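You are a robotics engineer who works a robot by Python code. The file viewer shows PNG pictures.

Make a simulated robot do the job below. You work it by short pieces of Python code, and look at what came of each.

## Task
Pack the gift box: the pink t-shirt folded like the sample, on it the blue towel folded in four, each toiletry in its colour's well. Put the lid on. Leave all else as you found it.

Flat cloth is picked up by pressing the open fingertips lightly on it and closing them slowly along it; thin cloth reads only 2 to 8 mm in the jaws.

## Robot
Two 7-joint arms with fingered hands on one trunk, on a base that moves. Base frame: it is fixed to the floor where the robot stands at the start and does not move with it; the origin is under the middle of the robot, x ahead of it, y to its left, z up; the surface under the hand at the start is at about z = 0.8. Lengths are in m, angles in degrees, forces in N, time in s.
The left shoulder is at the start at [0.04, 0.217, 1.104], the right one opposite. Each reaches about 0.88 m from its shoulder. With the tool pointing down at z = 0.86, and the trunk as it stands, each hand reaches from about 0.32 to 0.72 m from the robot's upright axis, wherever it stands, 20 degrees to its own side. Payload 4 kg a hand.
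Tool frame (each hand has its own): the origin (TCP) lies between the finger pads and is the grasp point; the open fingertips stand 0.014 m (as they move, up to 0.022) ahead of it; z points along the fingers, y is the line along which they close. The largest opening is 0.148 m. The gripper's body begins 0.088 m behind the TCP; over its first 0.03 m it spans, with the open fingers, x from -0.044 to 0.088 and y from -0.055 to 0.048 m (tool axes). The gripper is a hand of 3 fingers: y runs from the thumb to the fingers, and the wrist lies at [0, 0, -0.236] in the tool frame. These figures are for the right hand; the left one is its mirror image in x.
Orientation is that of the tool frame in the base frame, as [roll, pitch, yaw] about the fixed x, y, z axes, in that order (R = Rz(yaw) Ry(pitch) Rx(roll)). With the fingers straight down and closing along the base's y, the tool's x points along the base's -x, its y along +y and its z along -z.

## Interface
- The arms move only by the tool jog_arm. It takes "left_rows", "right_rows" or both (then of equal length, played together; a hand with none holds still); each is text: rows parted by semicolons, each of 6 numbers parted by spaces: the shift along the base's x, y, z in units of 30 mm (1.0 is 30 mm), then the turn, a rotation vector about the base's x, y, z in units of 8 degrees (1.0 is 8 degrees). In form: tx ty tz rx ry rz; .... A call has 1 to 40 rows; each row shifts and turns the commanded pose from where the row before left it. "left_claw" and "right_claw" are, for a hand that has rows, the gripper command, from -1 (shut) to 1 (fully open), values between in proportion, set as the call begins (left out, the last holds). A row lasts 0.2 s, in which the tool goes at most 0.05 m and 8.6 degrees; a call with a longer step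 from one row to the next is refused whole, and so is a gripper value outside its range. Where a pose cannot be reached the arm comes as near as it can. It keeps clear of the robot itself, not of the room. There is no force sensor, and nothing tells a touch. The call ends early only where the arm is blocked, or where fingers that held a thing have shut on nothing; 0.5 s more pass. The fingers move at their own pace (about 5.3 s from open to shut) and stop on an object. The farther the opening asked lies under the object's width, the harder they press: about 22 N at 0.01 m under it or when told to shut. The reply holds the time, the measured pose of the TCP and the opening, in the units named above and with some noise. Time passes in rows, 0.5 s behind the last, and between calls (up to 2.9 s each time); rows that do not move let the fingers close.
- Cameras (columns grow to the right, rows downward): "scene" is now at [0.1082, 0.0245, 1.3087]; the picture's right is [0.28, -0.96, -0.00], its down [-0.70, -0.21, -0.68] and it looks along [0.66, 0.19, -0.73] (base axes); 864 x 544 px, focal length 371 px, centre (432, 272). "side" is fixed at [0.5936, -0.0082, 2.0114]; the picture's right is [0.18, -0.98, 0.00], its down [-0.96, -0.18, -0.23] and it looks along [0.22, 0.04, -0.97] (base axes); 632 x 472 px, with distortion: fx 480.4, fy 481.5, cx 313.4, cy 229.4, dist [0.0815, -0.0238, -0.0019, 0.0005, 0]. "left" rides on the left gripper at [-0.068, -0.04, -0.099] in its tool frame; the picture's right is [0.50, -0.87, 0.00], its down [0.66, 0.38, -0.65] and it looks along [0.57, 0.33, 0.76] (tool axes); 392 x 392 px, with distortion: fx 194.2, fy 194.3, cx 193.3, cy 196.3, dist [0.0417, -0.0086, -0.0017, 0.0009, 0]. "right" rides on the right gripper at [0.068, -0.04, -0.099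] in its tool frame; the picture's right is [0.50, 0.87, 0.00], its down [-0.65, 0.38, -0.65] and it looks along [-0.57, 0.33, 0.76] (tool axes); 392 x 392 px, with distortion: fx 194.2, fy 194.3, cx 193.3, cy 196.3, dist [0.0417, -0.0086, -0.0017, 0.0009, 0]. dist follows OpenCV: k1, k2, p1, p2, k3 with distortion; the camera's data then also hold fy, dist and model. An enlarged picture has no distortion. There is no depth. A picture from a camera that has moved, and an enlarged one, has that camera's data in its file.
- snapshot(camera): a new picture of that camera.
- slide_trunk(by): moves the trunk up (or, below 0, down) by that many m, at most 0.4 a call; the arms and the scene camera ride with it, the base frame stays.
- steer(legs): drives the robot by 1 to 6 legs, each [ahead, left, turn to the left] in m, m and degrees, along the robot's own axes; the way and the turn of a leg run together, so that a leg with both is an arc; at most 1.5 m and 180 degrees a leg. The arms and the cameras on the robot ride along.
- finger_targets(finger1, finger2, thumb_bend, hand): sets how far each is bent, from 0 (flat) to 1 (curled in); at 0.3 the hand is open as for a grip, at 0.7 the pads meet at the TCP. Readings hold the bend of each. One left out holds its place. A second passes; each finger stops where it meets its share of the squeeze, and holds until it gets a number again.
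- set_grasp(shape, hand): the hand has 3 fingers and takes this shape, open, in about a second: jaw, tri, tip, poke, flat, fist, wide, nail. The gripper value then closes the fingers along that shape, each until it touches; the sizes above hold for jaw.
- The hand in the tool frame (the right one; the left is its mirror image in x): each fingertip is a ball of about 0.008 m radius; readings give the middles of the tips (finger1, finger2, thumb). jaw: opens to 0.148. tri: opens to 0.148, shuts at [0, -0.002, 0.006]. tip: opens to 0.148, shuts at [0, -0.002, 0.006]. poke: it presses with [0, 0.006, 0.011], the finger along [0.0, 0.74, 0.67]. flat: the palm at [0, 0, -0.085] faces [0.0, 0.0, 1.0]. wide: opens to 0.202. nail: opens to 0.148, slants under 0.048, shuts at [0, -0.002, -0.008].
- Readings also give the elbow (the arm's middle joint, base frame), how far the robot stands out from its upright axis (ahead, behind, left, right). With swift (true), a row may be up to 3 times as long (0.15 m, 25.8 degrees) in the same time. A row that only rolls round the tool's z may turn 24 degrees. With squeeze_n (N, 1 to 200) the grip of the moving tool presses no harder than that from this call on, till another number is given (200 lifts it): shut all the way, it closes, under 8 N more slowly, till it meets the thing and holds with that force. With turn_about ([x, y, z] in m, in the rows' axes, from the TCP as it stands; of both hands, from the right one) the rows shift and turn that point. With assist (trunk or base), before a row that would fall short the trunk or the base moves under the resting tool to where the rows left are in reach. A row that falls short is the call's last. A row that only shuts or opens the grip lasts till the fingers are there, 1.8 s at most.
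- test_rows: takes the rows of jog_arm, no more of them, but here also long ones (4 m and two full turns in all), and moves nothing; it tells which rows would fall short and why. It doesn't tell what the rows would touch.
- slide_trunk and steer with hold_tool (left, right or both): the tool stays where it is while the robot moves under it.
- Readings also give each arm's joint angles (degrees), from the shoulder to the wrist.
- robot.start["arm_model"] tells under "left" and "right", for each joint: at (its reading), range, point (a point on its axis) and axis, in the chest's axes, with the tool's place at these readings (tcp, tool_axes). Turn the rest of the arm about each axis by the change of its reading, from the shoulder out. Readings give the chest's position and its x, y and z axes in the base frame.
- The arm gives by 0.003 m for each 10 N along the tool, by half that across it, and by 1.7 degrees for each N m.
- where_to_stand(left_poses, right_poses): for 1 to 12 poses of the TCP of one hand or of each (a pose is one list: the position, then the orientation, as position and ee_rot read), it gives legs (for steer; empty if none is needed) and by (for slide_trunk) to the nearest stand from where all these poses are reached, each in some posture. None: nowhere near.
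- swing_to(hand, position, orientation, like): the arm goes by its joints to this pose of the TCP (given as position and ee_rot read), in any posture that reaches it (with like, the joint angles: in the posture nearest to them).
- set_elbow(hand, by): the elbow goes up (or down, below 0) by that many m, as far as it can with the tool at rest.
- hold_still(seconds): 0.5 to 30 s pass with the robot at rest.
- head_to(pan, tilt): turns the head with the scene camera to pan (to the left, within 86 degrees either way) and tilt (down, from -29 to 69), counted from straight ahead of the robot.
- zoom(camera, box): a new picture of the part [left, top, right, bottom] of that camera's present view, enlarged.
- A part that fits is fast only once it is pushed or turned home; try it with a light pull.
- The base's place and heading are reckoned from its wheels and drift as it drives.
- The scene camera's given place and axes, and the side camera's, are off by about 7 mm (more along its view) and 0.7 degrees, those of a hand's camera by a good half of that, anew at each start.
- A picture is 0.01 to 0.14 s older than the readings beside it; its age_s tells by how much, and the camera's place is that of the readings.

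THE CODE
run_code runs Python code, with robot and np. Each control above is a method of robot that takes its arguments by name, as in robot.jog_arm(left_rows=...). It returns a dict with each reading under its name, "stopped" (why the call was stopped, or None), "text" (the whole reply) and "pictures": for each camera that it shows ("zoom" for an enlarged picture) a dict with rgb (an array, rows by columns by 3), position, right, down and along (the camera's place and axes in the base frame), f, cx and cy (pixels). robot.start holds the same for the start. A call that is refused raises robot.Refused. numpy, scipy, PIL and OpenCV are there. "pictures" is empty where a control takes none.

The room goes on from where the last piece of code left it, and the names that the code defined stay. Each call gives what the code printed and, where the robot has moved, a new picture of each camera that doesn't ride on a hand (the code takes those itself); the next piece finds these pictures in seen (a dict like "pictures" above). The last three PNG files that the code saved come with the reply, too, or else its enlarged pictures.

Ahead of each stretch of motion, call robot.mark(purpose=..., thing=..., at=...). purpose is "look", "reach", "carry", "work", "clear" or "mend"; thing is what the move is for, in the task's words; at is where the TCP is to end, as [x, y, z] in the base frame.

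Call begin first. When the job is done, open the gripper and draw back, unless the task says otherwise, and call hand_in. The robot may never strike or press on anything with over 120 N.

Request:
begin()

```text
The code runs in /workdir/runs/start0.
time_s: 0.0
left_position: [0.535, 0.2408, 0.9531]
left_ee_rot: [180.0, 0.0, 180.0]
left_opening: 0.148
left_shape: jaw
left_bend: [0.3, 0.3, 0.3]
left_fingertips: [[-0.0707, 0.0408, 0.0062], [0.0704, 0.0405, 0.0061], [-0.0001, -0.0817, 0.0058]]
left_joint angles: [101.5, 41.0, -92.2, 90.9, -120.5, 116.8, -79.0]
left_elbow: [0.33, 0.434, 1.162]
right_position: [0.4146, -0.1802, 0.989]
right_ee_rot: [-180.0, -0.1, -180.0]
right_opening: 0.148
right_shape: jaw
right_bend: [0.3, 0.3, 0.3]
right_fingertips: [[0.0701, 0.041, 0.0056], [-0.0707, 0.0408, 0.007], [0.0001, -0.0818, 0.0058]]
right_joint angles: [97.5, 41.5, -75.3, 117.8, -123.9, 131.9, 120.6]
right_elbow: [0.329, -0.437, 1.15]
trunk travel left (down, up): [-0.274, 0.231]
robot x, y, heading: [0.0004, -0.0013, 0.1]
stands out: [0.63, 0.28, 0.5, 0.51]
chest position: [0.0051, 0.0002, 1.1036]
chest axes: [[1.0, 0.0, -0.0047], [0.0, 1.0, -0.0001], [0.0047, 0.0001, 1.0]]
head pan, tilt: [16.4, 46.6]
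at 0 s; pictures: scene, side
```

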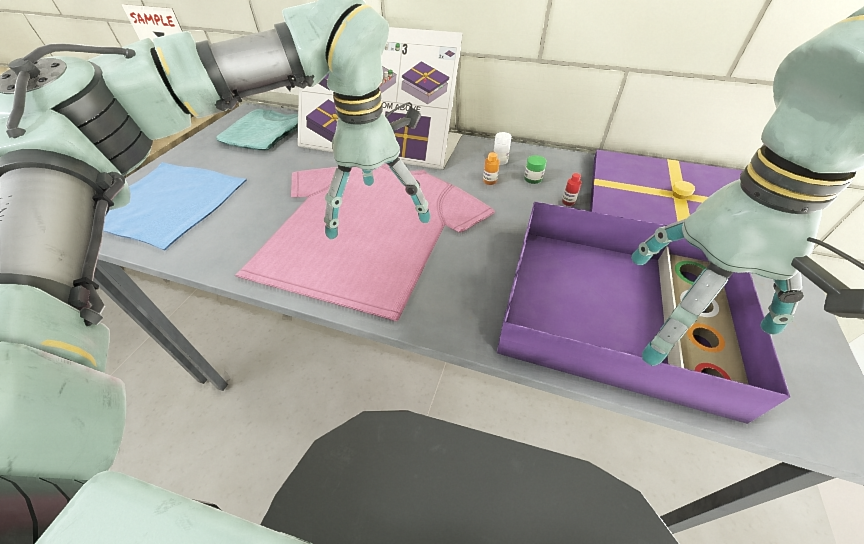

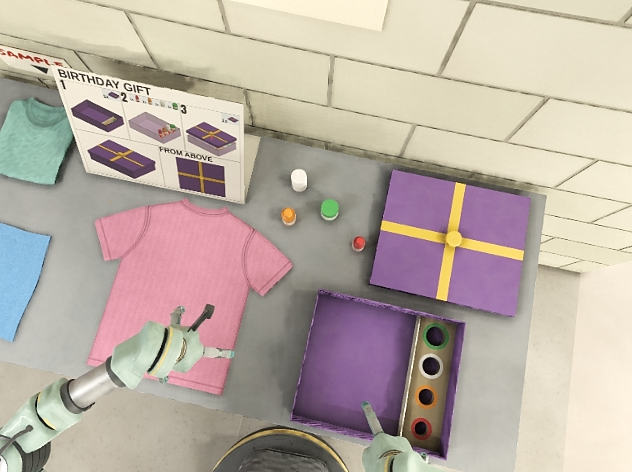

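```python
from PIL import Image
import json
print({k:v for k,v in robot.start.items() if k not in ('pictures','text')})
for c,p in robot.start['pictures'].items():
    print(c,{k:(v if k!='rgb' else v.shape) for k,v in p.items()})
def save(p,name): Image.fromarray(np.asarray(p['rgb']).astype(np.uint8)).save(name)
def Z(cam,box,name=None):
    r=robot.zoom(camera=cam,box=box); p=r['pictures']['zoom']
    if name: save(p,name)
    return p
z1=Z('side',[40,60,260,215],'z1.png')
z2=Z('side',[0,70,130,200],'z2.png')
z3=Z('scene',[200,80,330,170],'z3.png')
print({k:(v if k!='rgb' else v.shape) for k,v in z1.items()})
```

```text
{'stopped': None, 'time_s': 0.0, 'left_position': [0.535, 0.2408, 0.9531], 'left_ee_rot': [180.0, 0.0, 180.0], 'left_opening': 0.148, 'left_shape': 'jaw', 'left_bend': [0.3, 0.3, 0.3], 'left_fingertips': [[-0.0707, 0.0408, 0.0062], [0.0704, 0.0405, 0.0061], [-0.0001, -0.0817, 0.0058]], 'left_joint angles': [101.5, 41.0, -92.2, 90.9, -120.5, 116.8, -79.0], 'left_elbow': [0.33, 0.434, 1.162], 'right_position': [0.4146, -0.1802, 0.989], 'right_ee_rot': [-180.0, -0.1, -180.0], 'right_opening': 0.148, 'right_shape': 'jaw', 'right_bend': [0.3, 0.3, 0.3], 'right_fingertips': [[0.0701, 0.041, 0.0056], [-0.0707, 0.0408, 0.007], [0.0001, -0.0818, 0.0058]], 'right_joint angles': [97.5, 41.5, -75.3, 117.8, -123.9, 131.9, 120.6], 'right_elbow': [0.329, -0.437, 1.15], 'trunk travel left (down, up)': [-0.274, 0.231], 'robot x, y, heading': [0.0004, -0.0013, 0.1], 'stands out': [0.63, 0.28, 0.5, 0.51], 'chest position': [0.0051, 0.0002, 1.1036], 'chest axes': [[1.0, 0.0, -0.0047], [0.0, 1.0, -0.0001], [0.0047, 0.0001, 1.0]], 'head pan, tilt': [16.4, 46.6], 'arm_model': {'left': {'at': [101.54, 41.0, -92.23, 90.89, -120.52, 116.82, -79.0], 'range': [[-66.0, 170.0], [-23.0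, 147.0], [-147.0, 147.0], [2.0, 144.0], [-164.0, 164.0], [-164.0, 164.0], [-172.0, 172.0]], 'point': [[0.0349, 0.1463, 0.001], [0.0349, 0.2164, 0.001], [0.1158, 0.2883, 0.0179], [0.3242, 0.4333, 0.0603], [0.4034, 0.3848, 0.0733], [0.524, 0.2404, 0.091], [0.5245, 0.2404, 0.036]], 'axis': [[0.0, -1.0, -0.0001], [-0.2045, -0.0001, 0.9789], [-0.7388, -0.656, -0.1545], [0.1794, 0.0294, -0.9833], [-0.6381, 0.7643, -0.0936], [0.1605, 0.8499, 0.502], [-0.0089, -0.0004, 1.0]], 'slides': [False, False, False, False, False, False, False], 'tcp': [0.5261, 0.2405, -0.1447], 'tool_axes': [[-1.0, -0.0004, -0.0089], [-0.0004, 1.0, 0.0004], [0.0089, 0.0004, -1.0]]}, 'right': {'at': [97.51, 41.51, -75.28, 117.82, -123.89, 131.88, 120.6], 'range': [[-66.0, 170.0], [-23.0, 147.0], [-147.0, 147.0], [2.0, 144.0], [-164.0, 164.0], [-164.0, 164.0], [-172.0, 172.0]], 'point': [[0.0349, -0.1466, 0.001], [0.0349, -0.2167, 0.001], [0.1162, -0.2893, 0.012], [0.3239, -0.437, 0.0481], [0.3685, -0.36, 0.078], [0.4034, -0.1806, 0.1256], [0.4039, -0.1806, 0.0706]], 'axis': [[0.0, -1.0, -0.0001], [0.1352, 0.0001, -0.9908], [0.742, -0.6627, 0.1012], [-0.2977, -0.1905, 0.9355], [0.1849, 0.9498, 0.2522], [-0.437, 0.7454, -0.5034], [0.0081, 0.0004, -1.0]], 'slides': [False, False, False, False, False, False, False], 'tcp': [0.4053, -0.1805, -0.1101], 'tool_axes': [[-1.0, -0.0004, -0.0081], [-0.0004, 1.0, 0.0004], [0.0081, 0.0004, -1.0]]}}}
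scene {'position': array([0.1082, 0.0245, 1.3087]), 'right': array([ 0.2832, -0.9591, -0.0012]), 'down': array([-0.7002, -0.2059, -0.6836]), 'along': array([ 0.6554,  0.1944, -0.7299]), 'f': 370.7, 'cx': 432.0, 'cy': 272.0, 'age_s': 0.033, 'rgb': (544, 864, 3)}
right {'position': array([ 0.3471, -0.2206,  1.0881]), 'right': array([-5.008e-01,  8.656e-01,  5.000e-04]), 'down': array([0.6546, 0.3783, 0.6545]), 'along': array([ 0.5664,  0.328 , -0.7561]), 'f': 194.2, 'cx': 193.3, 'cy': 196.3, 'fy': 194.3, 'dist': array([ 0.0417, -0.0086, -0.0017,  0.0009,  0.    ]), 'model': 'radial', 'age_s': 0.041, 'rgb': (392, 392, 3)}
left {'position': array([0.6042, 0.2007, 1.0519]), 'right': array([-0.4993, -0.8665, -0.0016]), 'down': array([-0.6565,  0.377 ,  0.6533]), 'along': array([-0.5654,  0.3273, -0.7571]), 'f': 194.2, 'cx': 193.3, 'cy': 196.3, 'fy': 194.3, 'dist': array([ 0.0417, -0.0086, -0.0017,  0.0009,  0.    ]), 'model': 'radial', 'age_s': 0.04, 'rgb': (392, 392, 3)}
side {'position': array([ 0.5936, -0.0082,  2.0114]), 'right': array([ 0.1802, -0.9836,  0.    ]), 'down': array([-0.9578, -0.1754, -0.2276]), 'along': array([ 0.2239,  0.041 , -0.9738]), 'f': 480.4, 'cx': 313.4, 'cy': 229.4, 'fy': 481.5, 'dist': array([ 0.0815, -0.0238, -0.0019,  0.0005,  0.    ]), 'model': 'radial', 'age_s': 0.099, 'rgb': (472, 632, 3)}
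{'position': array([ 0.5936, -0.0082,  2.0114]), 'right': array([ 0.1802, -0.9836,  0.    ]), 'down': array([-0.9578, -0.1754, -0.2276]), 'along': array([ 0.2239,  0.041 , -0.9738]), 'f': 1414.8, 'cx': 787.3, 'cy': 502.2, 'age_s': 0.099, 'rgb': (472, 632, 3)}
at 0 s; pictures: z1.png, z2.png, z3.png
```

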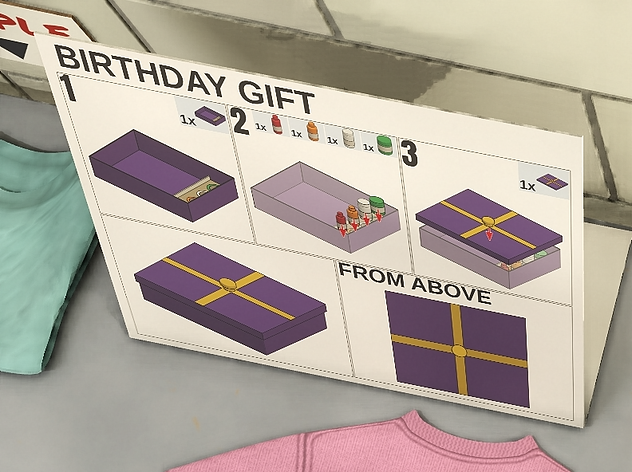

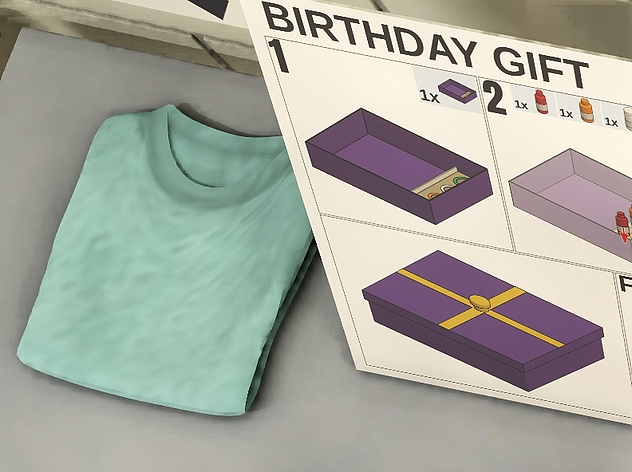

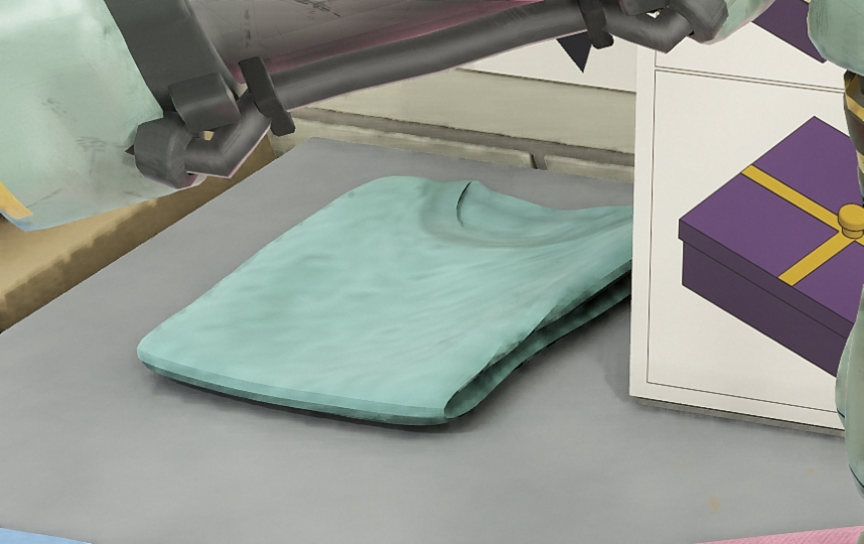

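```python
z1=Z('side',[70,180,310,410],'z1.png')
z2=Z('scene',[220,140,510,330],'z2.png')
z3=Z('side',[270,150,550,470],'z3.png')
```

```text
at 0 s; pictures: z1.png, z2.png, z3.png
```

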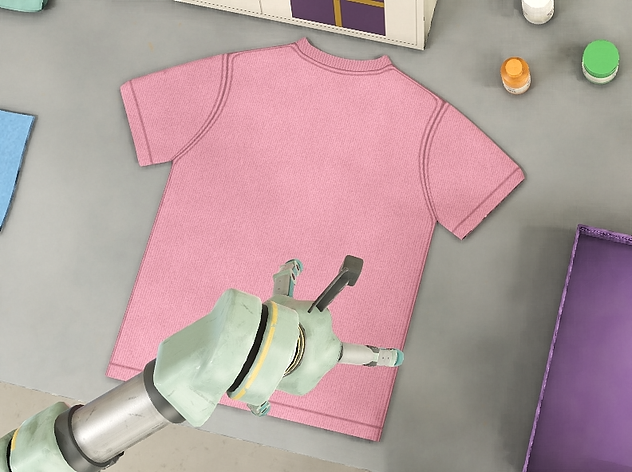

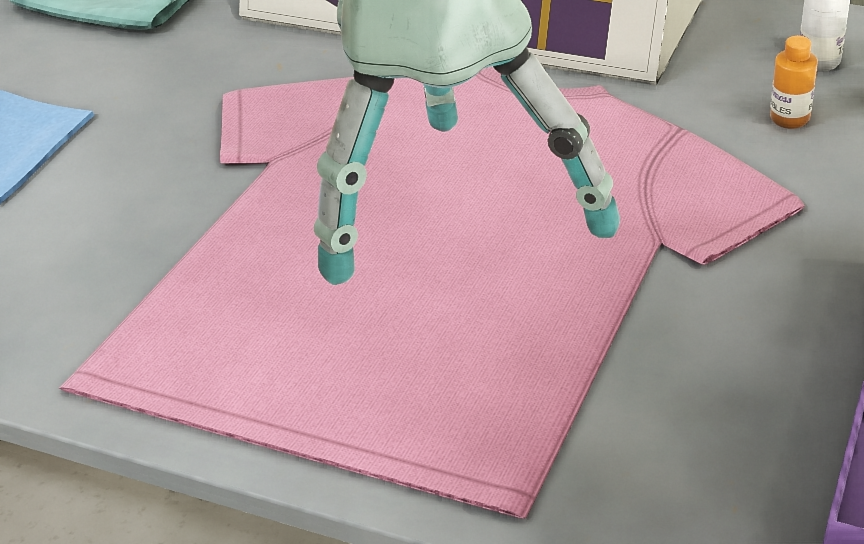

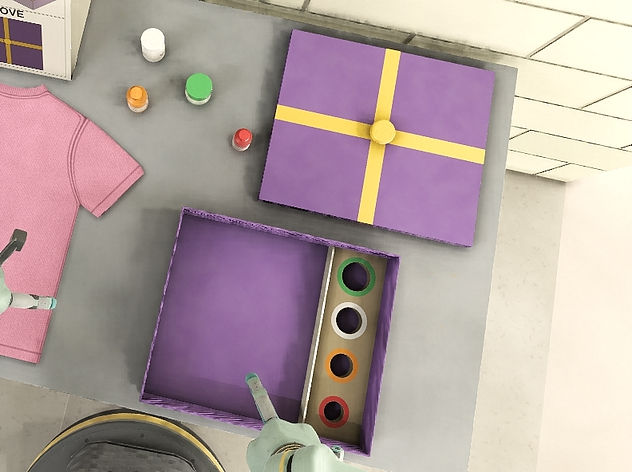

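```python
import cv2
from scipy.spatial.transform import Rotation as Rot
def ray(p,u,v):
    fx=p['f']; fy=p.get('fy',fx)
    if p.get('dist') is not None:
        K=np.array([[fx,0,p['cx']],[0,fy,p['cy']],[0,0,1.]])
        x,y=cv2.undistortPoints(np.array([[[u,v]]],float),K,np.array(p['dist'],float))[0,0]
    else:
        x=(u-p['cx'])/fx; y=(v-p['cy'])/fy
    d=x*np.array(p['right'])+y*np.array(p['down'])+np.array(p['along'])
    return np.array(p['position'],float),d/np.linalg.norm(d)
def onz(p,u,v,z=0.8):
    o,d=ray(p,u,v); return o+d*(z-o[2])/d[2]
def proj(p,X):
    X=np.array(X,float)-p['position']; c=np.array([X@p['right'],X@p['down'],X@p['along']])
    x,y=c[0]/c[2],c[1]/c[2]
    if p.get('dist') is not None:
        k1,k2,p1,p2,k3=p['dist']; r2=x*x+y*y; s=1+k1*r2+k2*r2*r2+k3*r2**3
        x,y=x*s+2*p1*x*y+p2*(r2+2*x*x), y*s+p1*(r2+2*y*y)+2*p2*x*y
    return np.array([p['f']*x+p['cx'],p.get('fy',p['f'])*y+p['cy']])
def tri(*obs):
    A=np.zeros((3,3));b=np.zeros(3);R=[]
    for p,u,v in obs:
        o,d=ray(p,u,v); M=np.eye(3)-np.outer(d,d); A+=M;b+=M@o;R.append((o,M))
    X=np.linalg.solve(A,b)
    return X,[round(float(np.linalg.norm(M@(X-o))),4) for o,M in R]
np.set_printoptions(precision=4,suppress=True)
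for n,a,b in [('hemL',(107,377),(60,388)),('hemR',(379,441),(526,517)),('pitR',(437,221),(662,245)),('slvR_lo',(461,239),(705,264)),('slvR_hi',(526,177),(805,207)),('slvL_lo',(139,166),(221,163)),('slvL_hi',(120,87),(223,94)),('pitL',(172,161),(270,163)),('neckR',(388,55),(603,86))]:
    print(n,tri((z1,*a),(z2,*b)),onz(z1,*a),onz(z2,*b))
for c in ('left','right'): save(robot.start['pictures'][c],c+'.png')
```

```text
hemL (array([0.4506, 0.5107, 0.8021]), [0.0026, 0.0026]) [0.449 0.514 0.8  ] [0.4527 0.5098 0.8   ]
hemR (array([0.4378, 0.1824, 0.8062]), [0.001, 0.001]) [0.4368 0.1843 0.8   ] [0.4419 0.1833 0.8   ]
pitR (array([0.6973, 0.1703, 0.8048]), [0.0006, 0.0006]) [0.6976 0.1715 0.8   ] [0.7029 0.1711 0.8   ]
slvR_lo (array([0.6811, 0.1354, 0.8087]), [0.0019, 0.0019]) [0.6816 0.1384 0.8   ] [0.691  0.1354 0.8   ]
slvR_hi (array([0.7691, 0.0755, 0.8068]), [0.0006, 0.0006]) [0.7701 0.0754 0.8   ] [0.7781 0.0768 0.8   ]
slvL_lo (array([0.6987, 0.542 , 0.8026]), [0.0031, 0.0031]) [0.6977 0.5463 0.8   ] [0.7018 0.541  0.8   ]
slvL_hi (array([0.7907, 0.5944, 0.8018]), [0.0021, 0.0021]) [0.7901 0.5974 0.8   ] [0.793  0.5938 0.8   ]
pitL (array([0.7119, 0.5051, 0.8009]), [0.0026, 0.0026]) [0.711  0.5081 0.8   ] [0.713  0.5029 0.8   ]
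neckR (array([0.8899, 0.2749, 0.8059]), [0.0, 0.0]) [0.8913 0.2762 0.8   ] [0.8991 0.2778 0.8   ]
at 0 s; pictures: left.png, right.png
```

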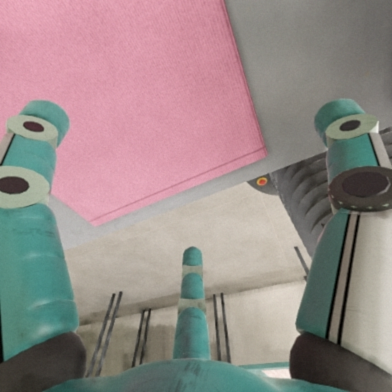

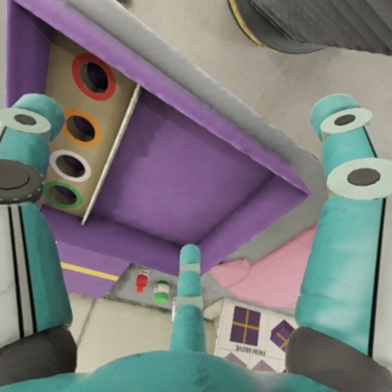

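```python
from PIL import ImageDraw
def projN(p,X):
    X=X-np.array(p['position']); c=np.stack([X@p['right'],X@p['down'],X@p['along']],-1)
    x,y=c[...,0]/c[...,2],c[...,1]/c[...,2]
    if p.get('dist') is not None:
        k1,k2,p1,p2,k3=p['dist']; r2=np.minimum(x*x+y*y,4); s=1+k1*r2+k2*r2*r2+k3*r2**3
        x,y=x*s+2*p1*x*y+p2*(r2+2*x*x), y*s+p1*(r2+2*y*y)+2*p2*x*y
    u=p['f']*x+p['cx']; v=p.get('fy',p['f'])*y+p['cy']
    u[c[...,2]<=0.01]=-1e4
    return u,v
def ortho(p,x0,x1,y0,y1,z=0.802,res=0.001,name=None,grid=0.05,pts=()):
    xs=np.arange(x1,x0,-res); ys=np.arange(y1,y0,-res)
    X=np.stack([*np.meshgrid(xs,ys,indexing='ij'),np.full((len(xs),len(ys)),z)],-1)
    u,v=projN(p,X)
    im=cv2.remap(np.ascontiguousarray(p['rgb']).astype(np.uint8),u.astype(np.float32),v.astype(np.float32),cv2.INTER_CUBIC)
    if name:
        I=Image.fromarray(im).convert('RGBA'); O=Image.new('RGBA',I.size,(0,0,0,0)); d=ImageDraw.Draw(O)
        if grid:
            for x in np.arange(np.ceil(x0/grid)*grid,x1,grid):
                r=(x1-x)/res; d.line([(0,r),(I.size[0],r)],fill=(0,0,0,70)); d.text((2,r),'%.2f'%x,fill=(255,0,0,255))
            for y in np.arange(np.ceil(y0/grid)*grid,y1,grid):
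                c=(y1-y)/res; d.line([(c,0),(c,I.size[1])],fill=(0,0,0,70)); d.text((c+2,2),'%.2f'%y,fill=(255,0,0,255))
        for q in pts:
            c=(y1-q[1])/res; r=(x1-q[0])/res; d.ellipse([c-3,r-3,c+3,r+3],fill=(255,255,0,255),outline=(0,0,0,255))
        Image.alpha_composite(I,O).convert('RGB').save(name)
    return im
S0=robot.start['pictures']
ortho(S0['side'],0.3,1.25,-0.6,1.1,res=0.0014,name='o1.png');
ortho(S0['scene'],0.3,1.25,-0.6,1.1,res=0.0014,name='o2.png');
zs=Z('side',[0,80,110,200])
ortho(zs,0.8,1.2,0.6,1.05,z=0.812,res=0.0006,name='o3.png');
```

```text
at 0 s; pictures: o1.png, o2.png, o3.png
```

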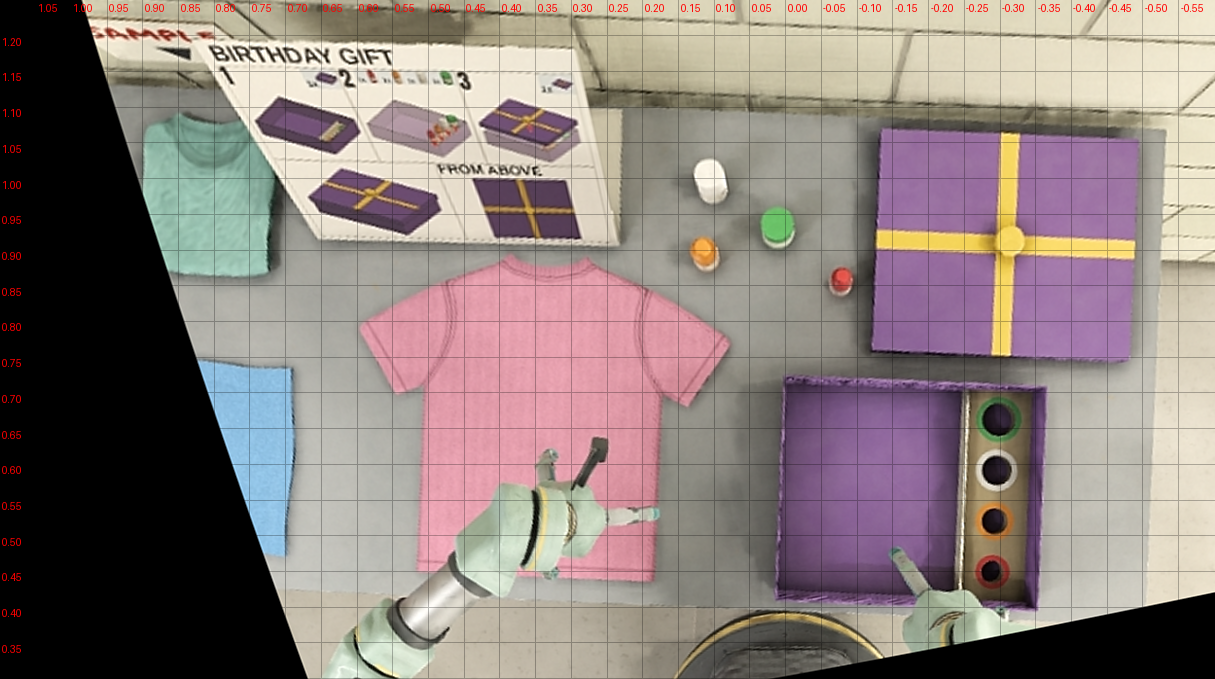

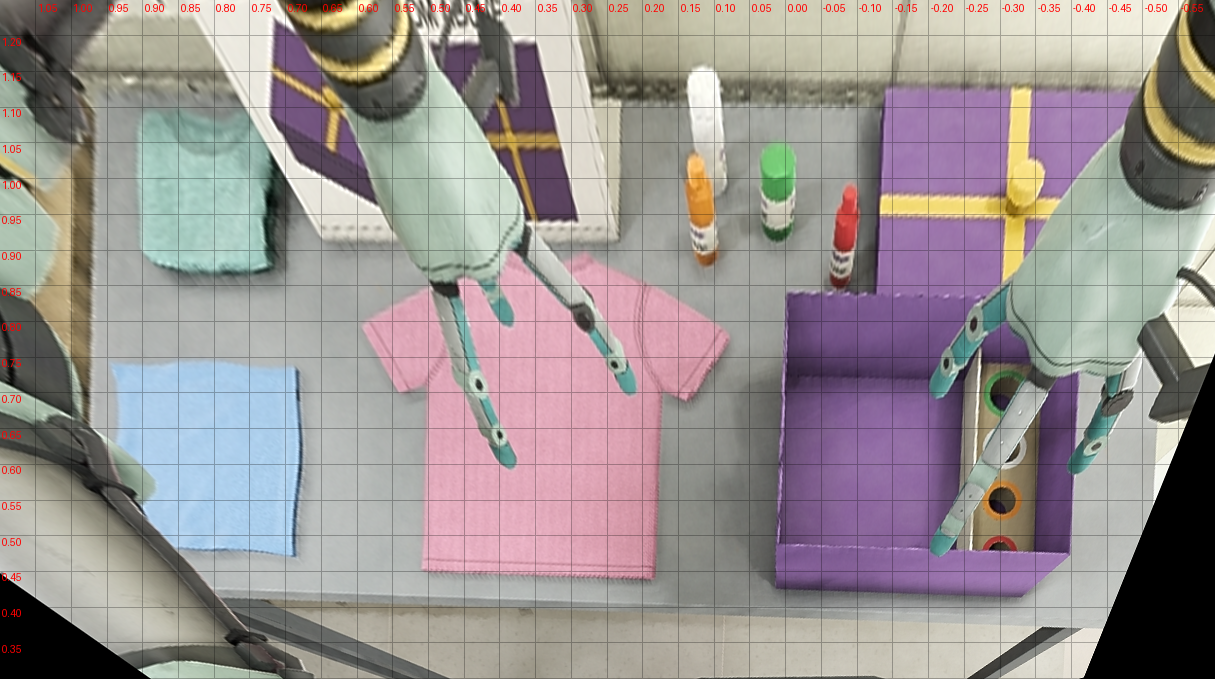

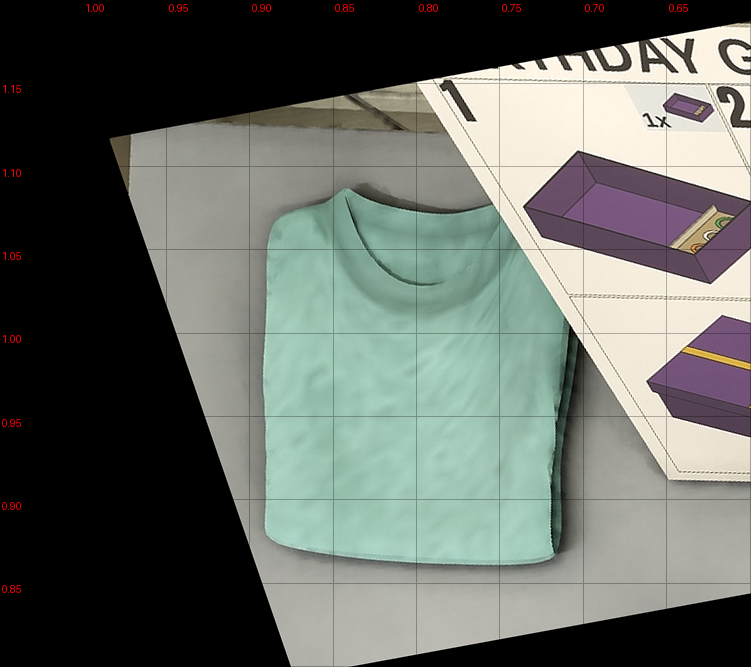

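```python
def Rm(rpy): return Rot.from_euler('xyz',rpy,degrees=True).as_matrix()
def tips(r,h):
    return np.array(r[h+'_position'])+np.array(r[h+'_fingertips'])@Rm(r[h+'_ee_rot']).T
def mark_on(p,P,name,rad=0.008):
    I=Image.fromarray(np.asarray(p['rgb']).astype(np.uint8)); d=ImageDraw.Draw(I)
    for X in P:
        u,v=proj(p,X); r=max(2,rad*p['f']/((np.array(X)-p['position'])@p['along']))
        d.ellipse([u-r,v-r,u+r,v+r],outline=(255,0,0))
    I.save(name)
r0=robot.start
TL=tips(r0,'left');TR=tips(r0,'right');print(TL,TR)
za=Z('scene',[305,155,449,246]); mark_on(za,TL,'z1.png')
zb=Z('scene',[615,235,805,375]); mark_on(zb,TR,'z2.png')
zc=Z('side',[135,290,255,390]); mark_on(zc,TL,'z3.png')
print('legs',onz(S0['scene'],222,388,0),onz(S0['scene'],203,381,0))
print('card top',tri((S0['scene'],462,32),(S0['side'],244,104)),tri((S0['scene'],445,167),(S0['side'],244,203)))
```

```text
[[0.6057 0.2816 0.9469]
 [0.4646 0.2813 0.947 ]
 [0.5351 0.1591 0.9473]] [[ 0.3445 -0.1392  0.9835]
 [ 0.4853 -0.1394  0.9819]
 [ 0.4145 -0.262   0.9832]]
legs [0.491  0.9588 0.    ] [0.4945 1.0464 0.    ]
card top (array([1.0522, 0.2296, 1.0685]), [0.0035, 0.0035]) (array([0.9057, 0.2292, 0.8136]), [0.0023, 0.0023])
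at 0 s; pictures: z1.png, z2.png, z3.png
```

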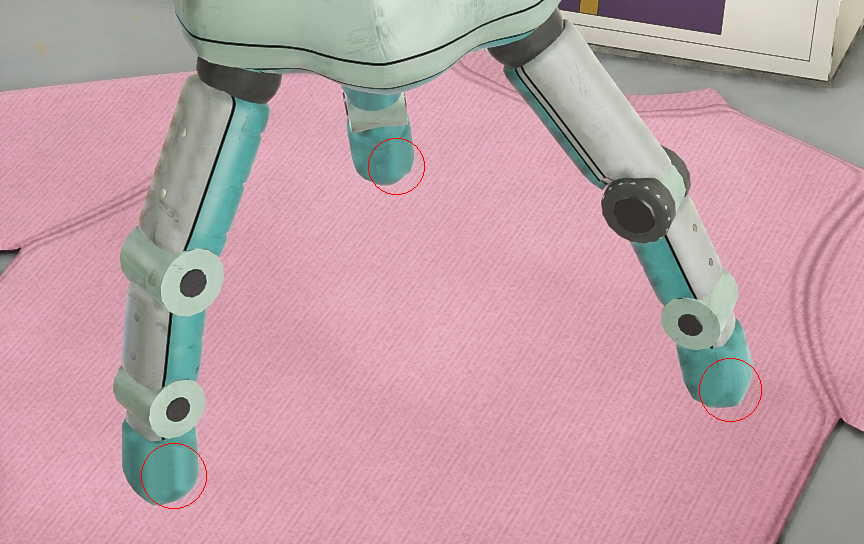

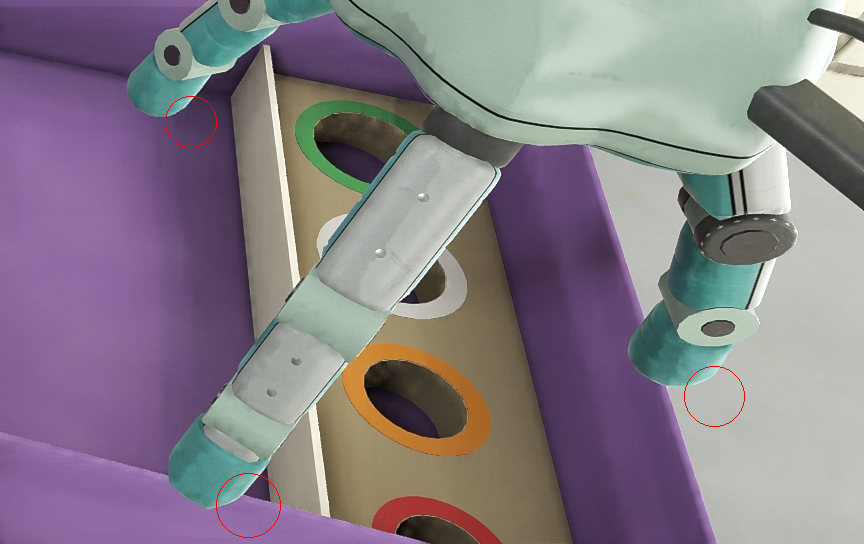

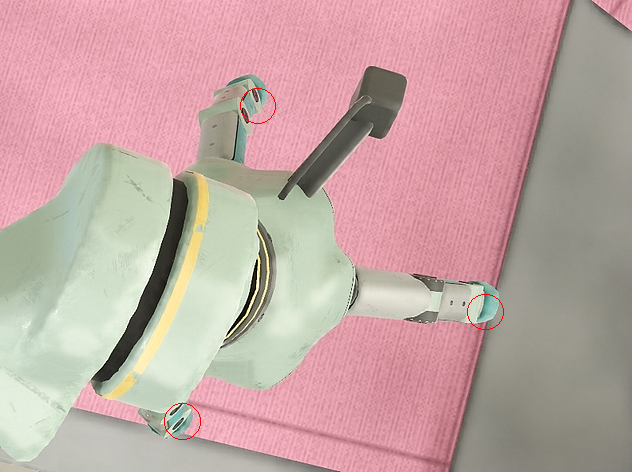

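```python
zl=Z('left',[0,60,392,300]); 
def up(p,name,k=2,P=()):
    I=Image.fromarray(np.asarray(p['rgb']).astype(np.uint8)); I=I.resize((I.size[0]*k,I.size[1]*k),Image.BICUBIC); d=ImageDraw.Draw(I)
    for X in P:
        u,v=(proj(p,X)+0.5)*k; r=max(2,0.008*k*p['f']/((np.array(X)-p['position'])@p['along']))
        d.ellipse([u-r,v-r,u+r,v+r],outline=(255,0,0))
    I.save(name)
zl=Z('left',[60,110,290,280]); up(zl,'z1.png',2,TL)
zr=Z('right',[20,30,230,280]); up(zr,'z2.png',2,TR)
zw=Z('side',[385,305,475,455]); up(zw,'z3.png',2)
```

```text
at 0 s; pictures: z1.png, z2.png, z3.png
```

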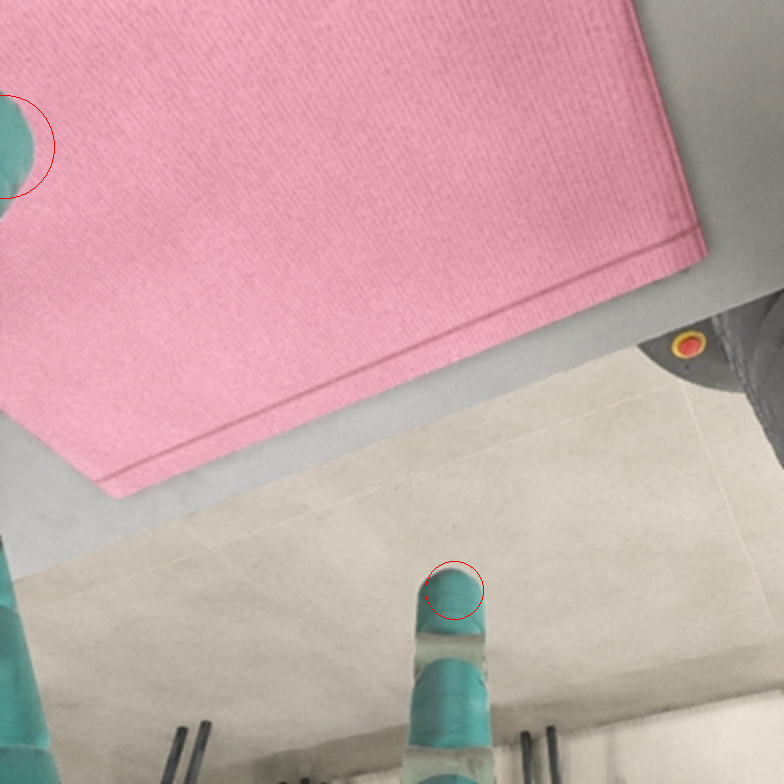

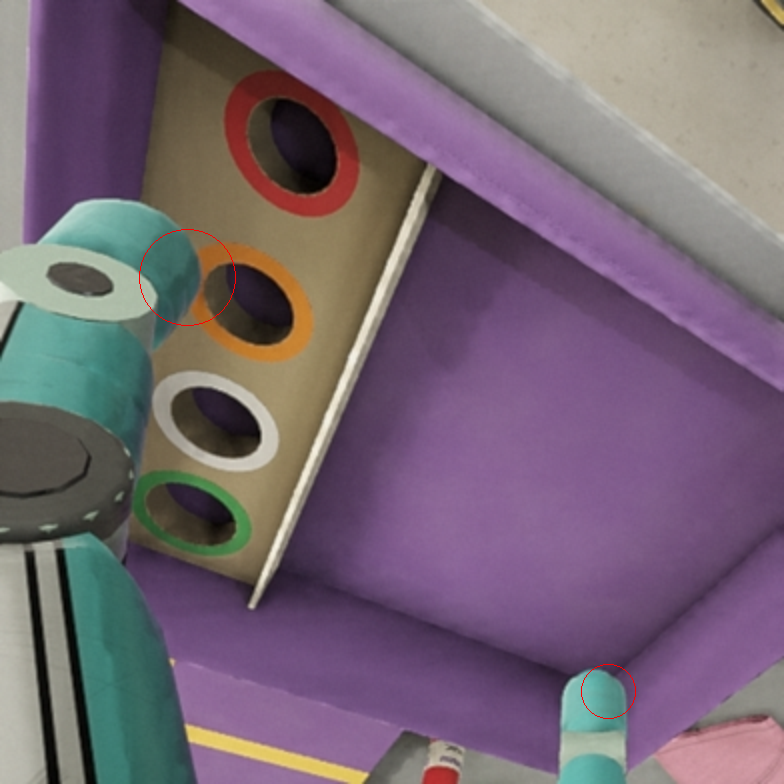

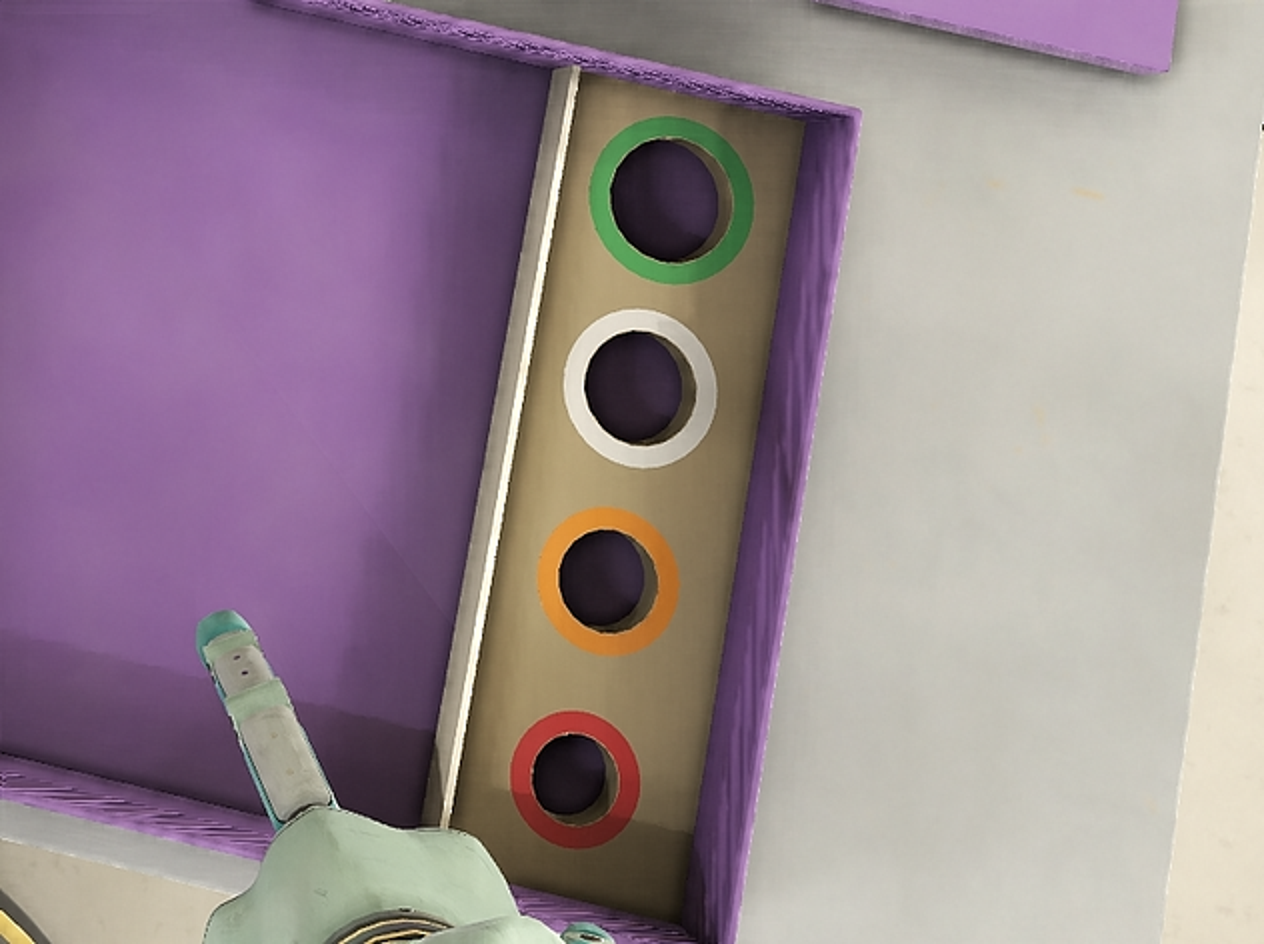

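```python
zb1=Z('scene',[465,125,609,216]); save(zb1,'z1.png')
zb2=Z('side',[270,160,400,260]); up(zb2,'z2.png',2)
zb3=Z('scene',[480,140,810,430]); save(zb3,'z3.png')
```

```text
at 0 s; pictures: z1.png, z2.png, z3.png
```

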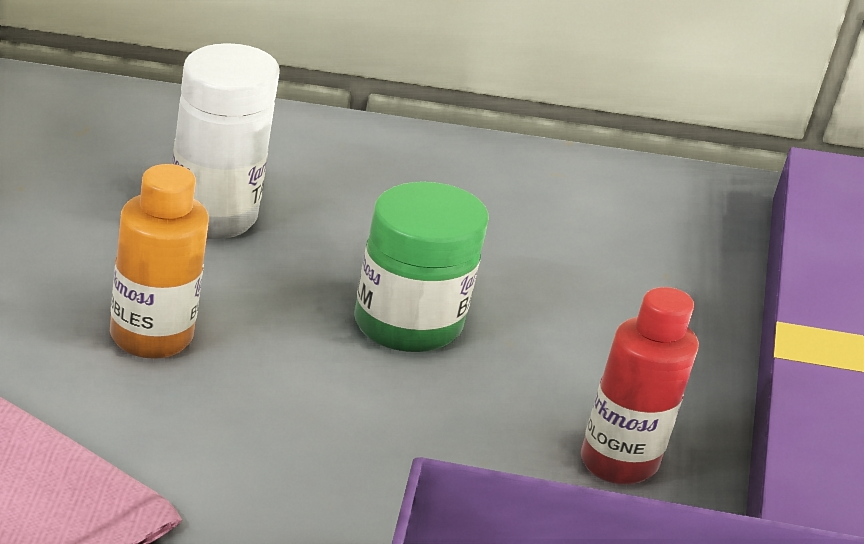

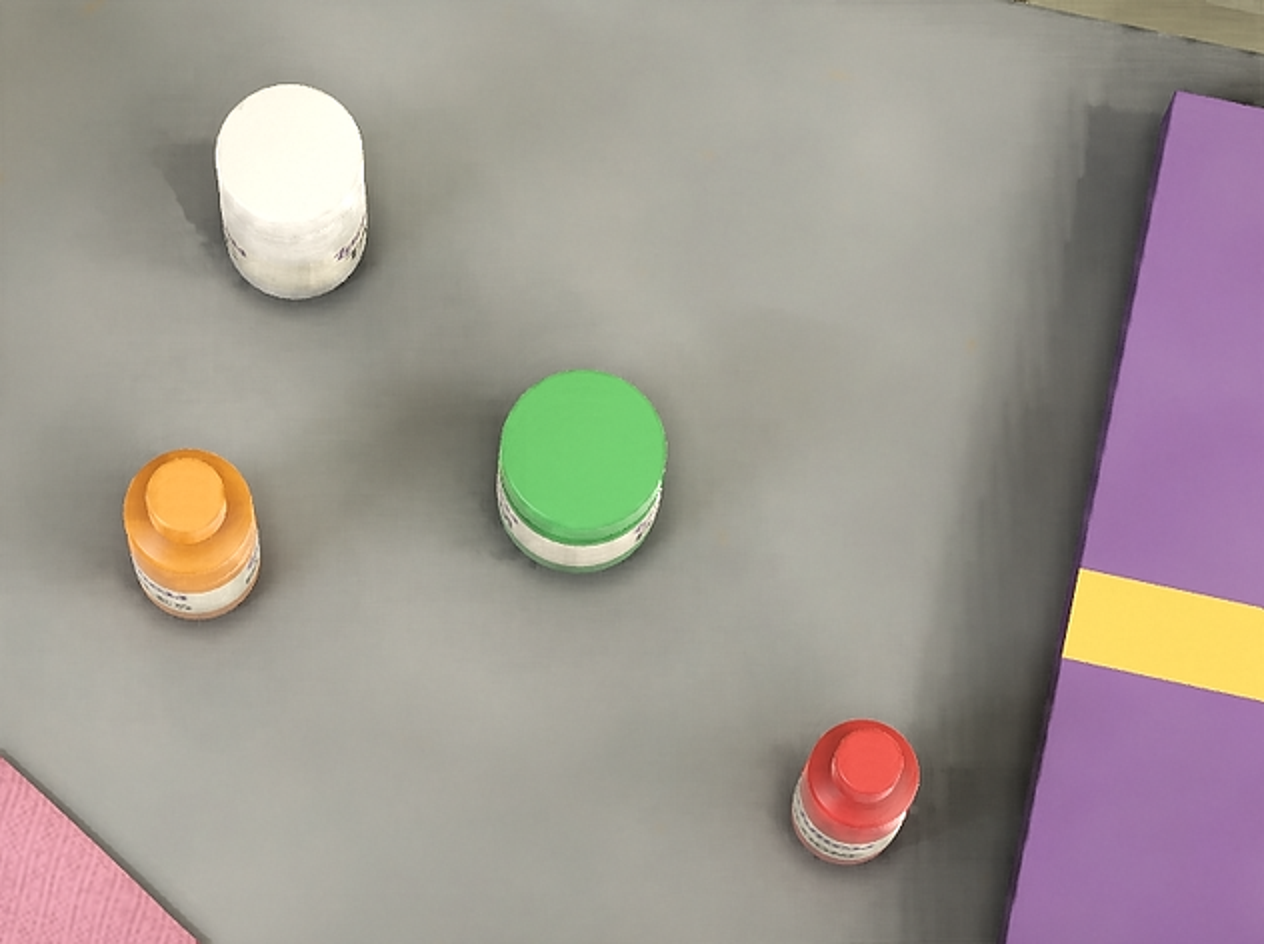

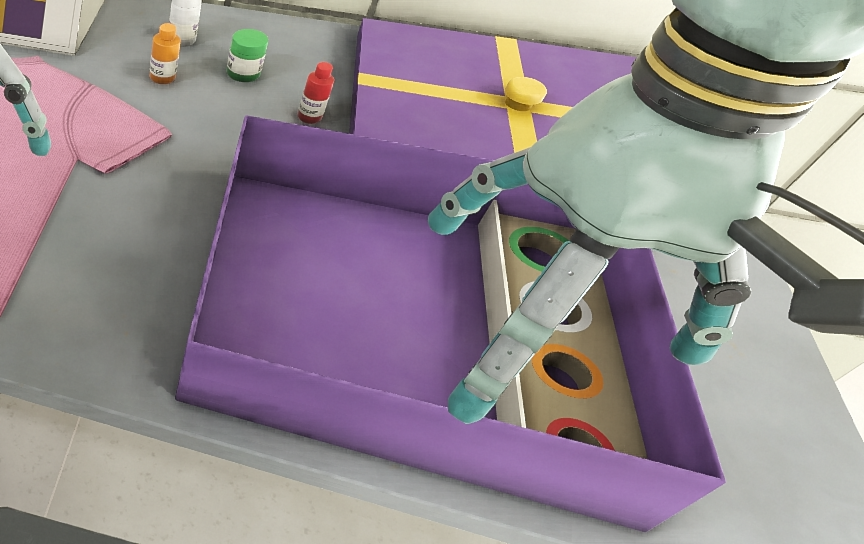

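```python
from scipy.optimize import least_squares
CORR={c:np.zeros(6) for c in ('scene','side','left','right')}
def fix(p,cam,c=None):
    c=CORR[cam] if c is None else c
    A=np.stack([p['right'],p['down'],p['along']],1).astype(float)
    U,_,Vt=np.linalg.svd(A);A=U@Vt
    q=dict(p); q['position']=np.array(p['position'])+A@c[:3]
    B=A@Rot.from_rotvec(c[3:]).as_matrix()
    q['right'],q['down'],q['along']=B[:,0],B[:,1],B[:,2]
    return q
h=lambda u,v,k=2:((u+0.5)/k-0.5,(v+0.5)/k-0.5)
KN=[('scene',za,(383,154),TL[0]),('scene',za,(160,470),TL[1]),('scene',za,(716,375),TL[2]),
    ('scene',zb,(205,475),TR[0]),('scene',zb,(158,88),TR[1]),('scene',zb,(667,350),TR[2]),
    ('side',zc,(246,93),TL[0]),('side',zc,(484,302),TL[2]),('side',zw,h(224,637),TR[1]),
    ('left',zl,h(451,600),TL[1]),('right',zr,h(594,701),TR[1])]
UN={}
for n,a,b in [('hemL',(107,377),(60,388)),('hemR',(379,441),(526,517)),('pitR',(437,221),(662,245)),('slvR_lo',(461,239),(705,264)),('slvR_hi',(526,177),(805,207)),('slvL_lo',(139,166),(221,163)),('slvL_hi',(120,87),(223,94)),('pitL',(172,161),(270,163)),('neckR',(388,55),(603,86))]:
    UN[n]=[('side',z1,a),('scene',z2,b)]
UN['hemL'].append(('left',zl,h(117,498))); UN['hemR'].append(('left',zl,h(708,256)))
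UN['wG']=[('side',zw,h(671,200)),('right',zr,h(191,513))]
UN['wW']=[('side',zw,h(640,388)),('right',zr,h(216,421))]
UN['wO']=[('side',zw,h(608,581)),('right',zr,h(250,303)),('scene',zb,(416,399))]
UN['wR']=[('side',zw,h(575,780)),('right',zr,h(292,144))]
UN['div']=[('side',zw,h(576,67)),('right',zr,h(252,608)),('scene',zb,(267,46))]
UN['bW']=[('side',zb2,h(289,153)),('scene',zb1,(231,65))]
UN['bO']=[('side',zb2,h(185,494)),('scene',zb1,(168,178))]
UN['bG']=[('side',zb2,h(584,448)),('scene',zb1,(431,210))]
UN['bR']=[('side',zb2,h(869,760)),('scene',zb1,(668,302))]
UN['lidFL']=[('side',zb2,h(1177,92)),('scene',zb1,(791,148))]
UN['rib1']=[('side',zb2,h(1080,569)),('scene',zb1,(777,322))]
UN['rib2']=[('side',zb2,h(1063,657)),('scene',zb1,(775,358))]
UN['boxFL']=[('side',z3,(183,208)),('scene',zb1,(415,458))]
UN['boxNL']=[('side',z3,(139,407)),('scene',zb3,(188,342))]
UN['boxNR']=[('side',z3,(369,456)),('scene',zb3,(724,482))]
UN['knob']=[('side',z3,(383,131)),('scene',zb3,(527,88))]
cams=list(CORR)
def bundle(KN,UN,verbose=True,flat=('hemL','hemR','pitR','slvR_lo','slvR_hi','slvL_lo','slvL_hi','pitL','neckR')):
    names=list(UN)
    X0=[tri(*[(p,*uv) for c,p,uv in UN[n]])[0] for n in names]
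    def res(x):
        C={c:x[6*i:6*i+6] for i,c in enumerate(cams)}; X=x[24:].reshape(-1,3); out=[]
        for c in cams:
            s=1 if c in('scene','side') else 0.6
            out+=list(C[c]/np.array([.004,.004,.007,.007,.007,.007])/s)
        def e(c,p,uv,P,sig):
            o,d=ray(fix(p,c,C[c]),*uv); w=P-o; return list((w-d*(w@d))/sig)
        for c,p,uv,P in KN: out+=e(c,p,uv,P,0.0012)
        for n,P in zip(names,X):
            for c,p,uv in UN[n]: out+=e(c,p,uv,P,0.001)
        zf=np.array([X[names.index(n)][2] for n in flat]); out+=list((zf-zf.mean())/0.001)
        zf=np.array([X[names.index(n)][2] for n in ('wG','wW','wO','wR')]); out+=list((zf-zf.mean())/0.0003)
        return np.array(out)
    s=least_squares(res,np.r_[np.zeros(24),np.ravel(X0)])
    for i,c in enumerate(cams): CORR[c]=s.x[6*i:6*i+6]; print(c,CORR[c][:3],np.degrees(CORR[c][3:]))
    P=dict(zip(names,s.x[24:].reshape(-1,3))); print('cost',s.cost,len(s.fun),np.abs(s.fun).max())
    if verbose:
        for n in names: print(n,P[n])
    return P
P0=bundle(KN,UN)
```

```text
scene [ 0.0058  0.0022 -0.0106] [-0.393  -0.1912  0.7895]
side [-0.0025  0.0011 -0.0028] [-0.2712  0.4751  0.3446]
left [ 0.0007 -0.0011  0.0028] [0.003  0.0561 0.0054]
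right [ 0.0032 -0.0008  0.0045] [-0.0538  0.051  -0.0367]
cost 29.70680691443219 232 2.847317475073973
hemL [0.4472 0.5072 0.803 ]
hemR [0.4323 0.1783 0.8027]
pitR [0.6922 0.1634 0.8024]
slvR_lo [0.6768 0.1289 0.8033]
slvR_hi [0.7639 0.0676 0.8026]
slvL_lo [0.6957 0.5357 0.8031]
slvL_hi [0.7876 0.5866 0.803 ]
pitL [0.7082 0.498  0.8025]
neckR [0.8862 0.2669 0.8028]
wG [ 0.6529 -0.3012  0.8248]
wW [ 0.583  -0.2979  0.8248]
wO [ 0.5134 -0.2943  0.8248]
wR [ 0.4434 -0.2912  0.8248]
div [ 0.6943 -0.2559  0.8418]
bW [0.978  0.0913 0.8708]
bO [0.8815 0.1011 0.8717]
bG [0.9171 0.0015 0.8527]
bR [ 0.8429 -0.0843  0.8715]
lidFL [ 1.0533 -0.1425  0.8262]
rib1 [ 0.9144 -0.1353  0.8266]
rib2 [ 0.8897 -0.1344  0.8263]
boxFL [ 0.7076 -0.0065  0.8855]
boxNL [0.4097 0.0077 0.8934]
boxNR [ 0.3998 -0.3347  0.8845]
knob [ 0.894  -0.3115  0.8491]
at 0 s; pictures: none, as the robot has not moved
```

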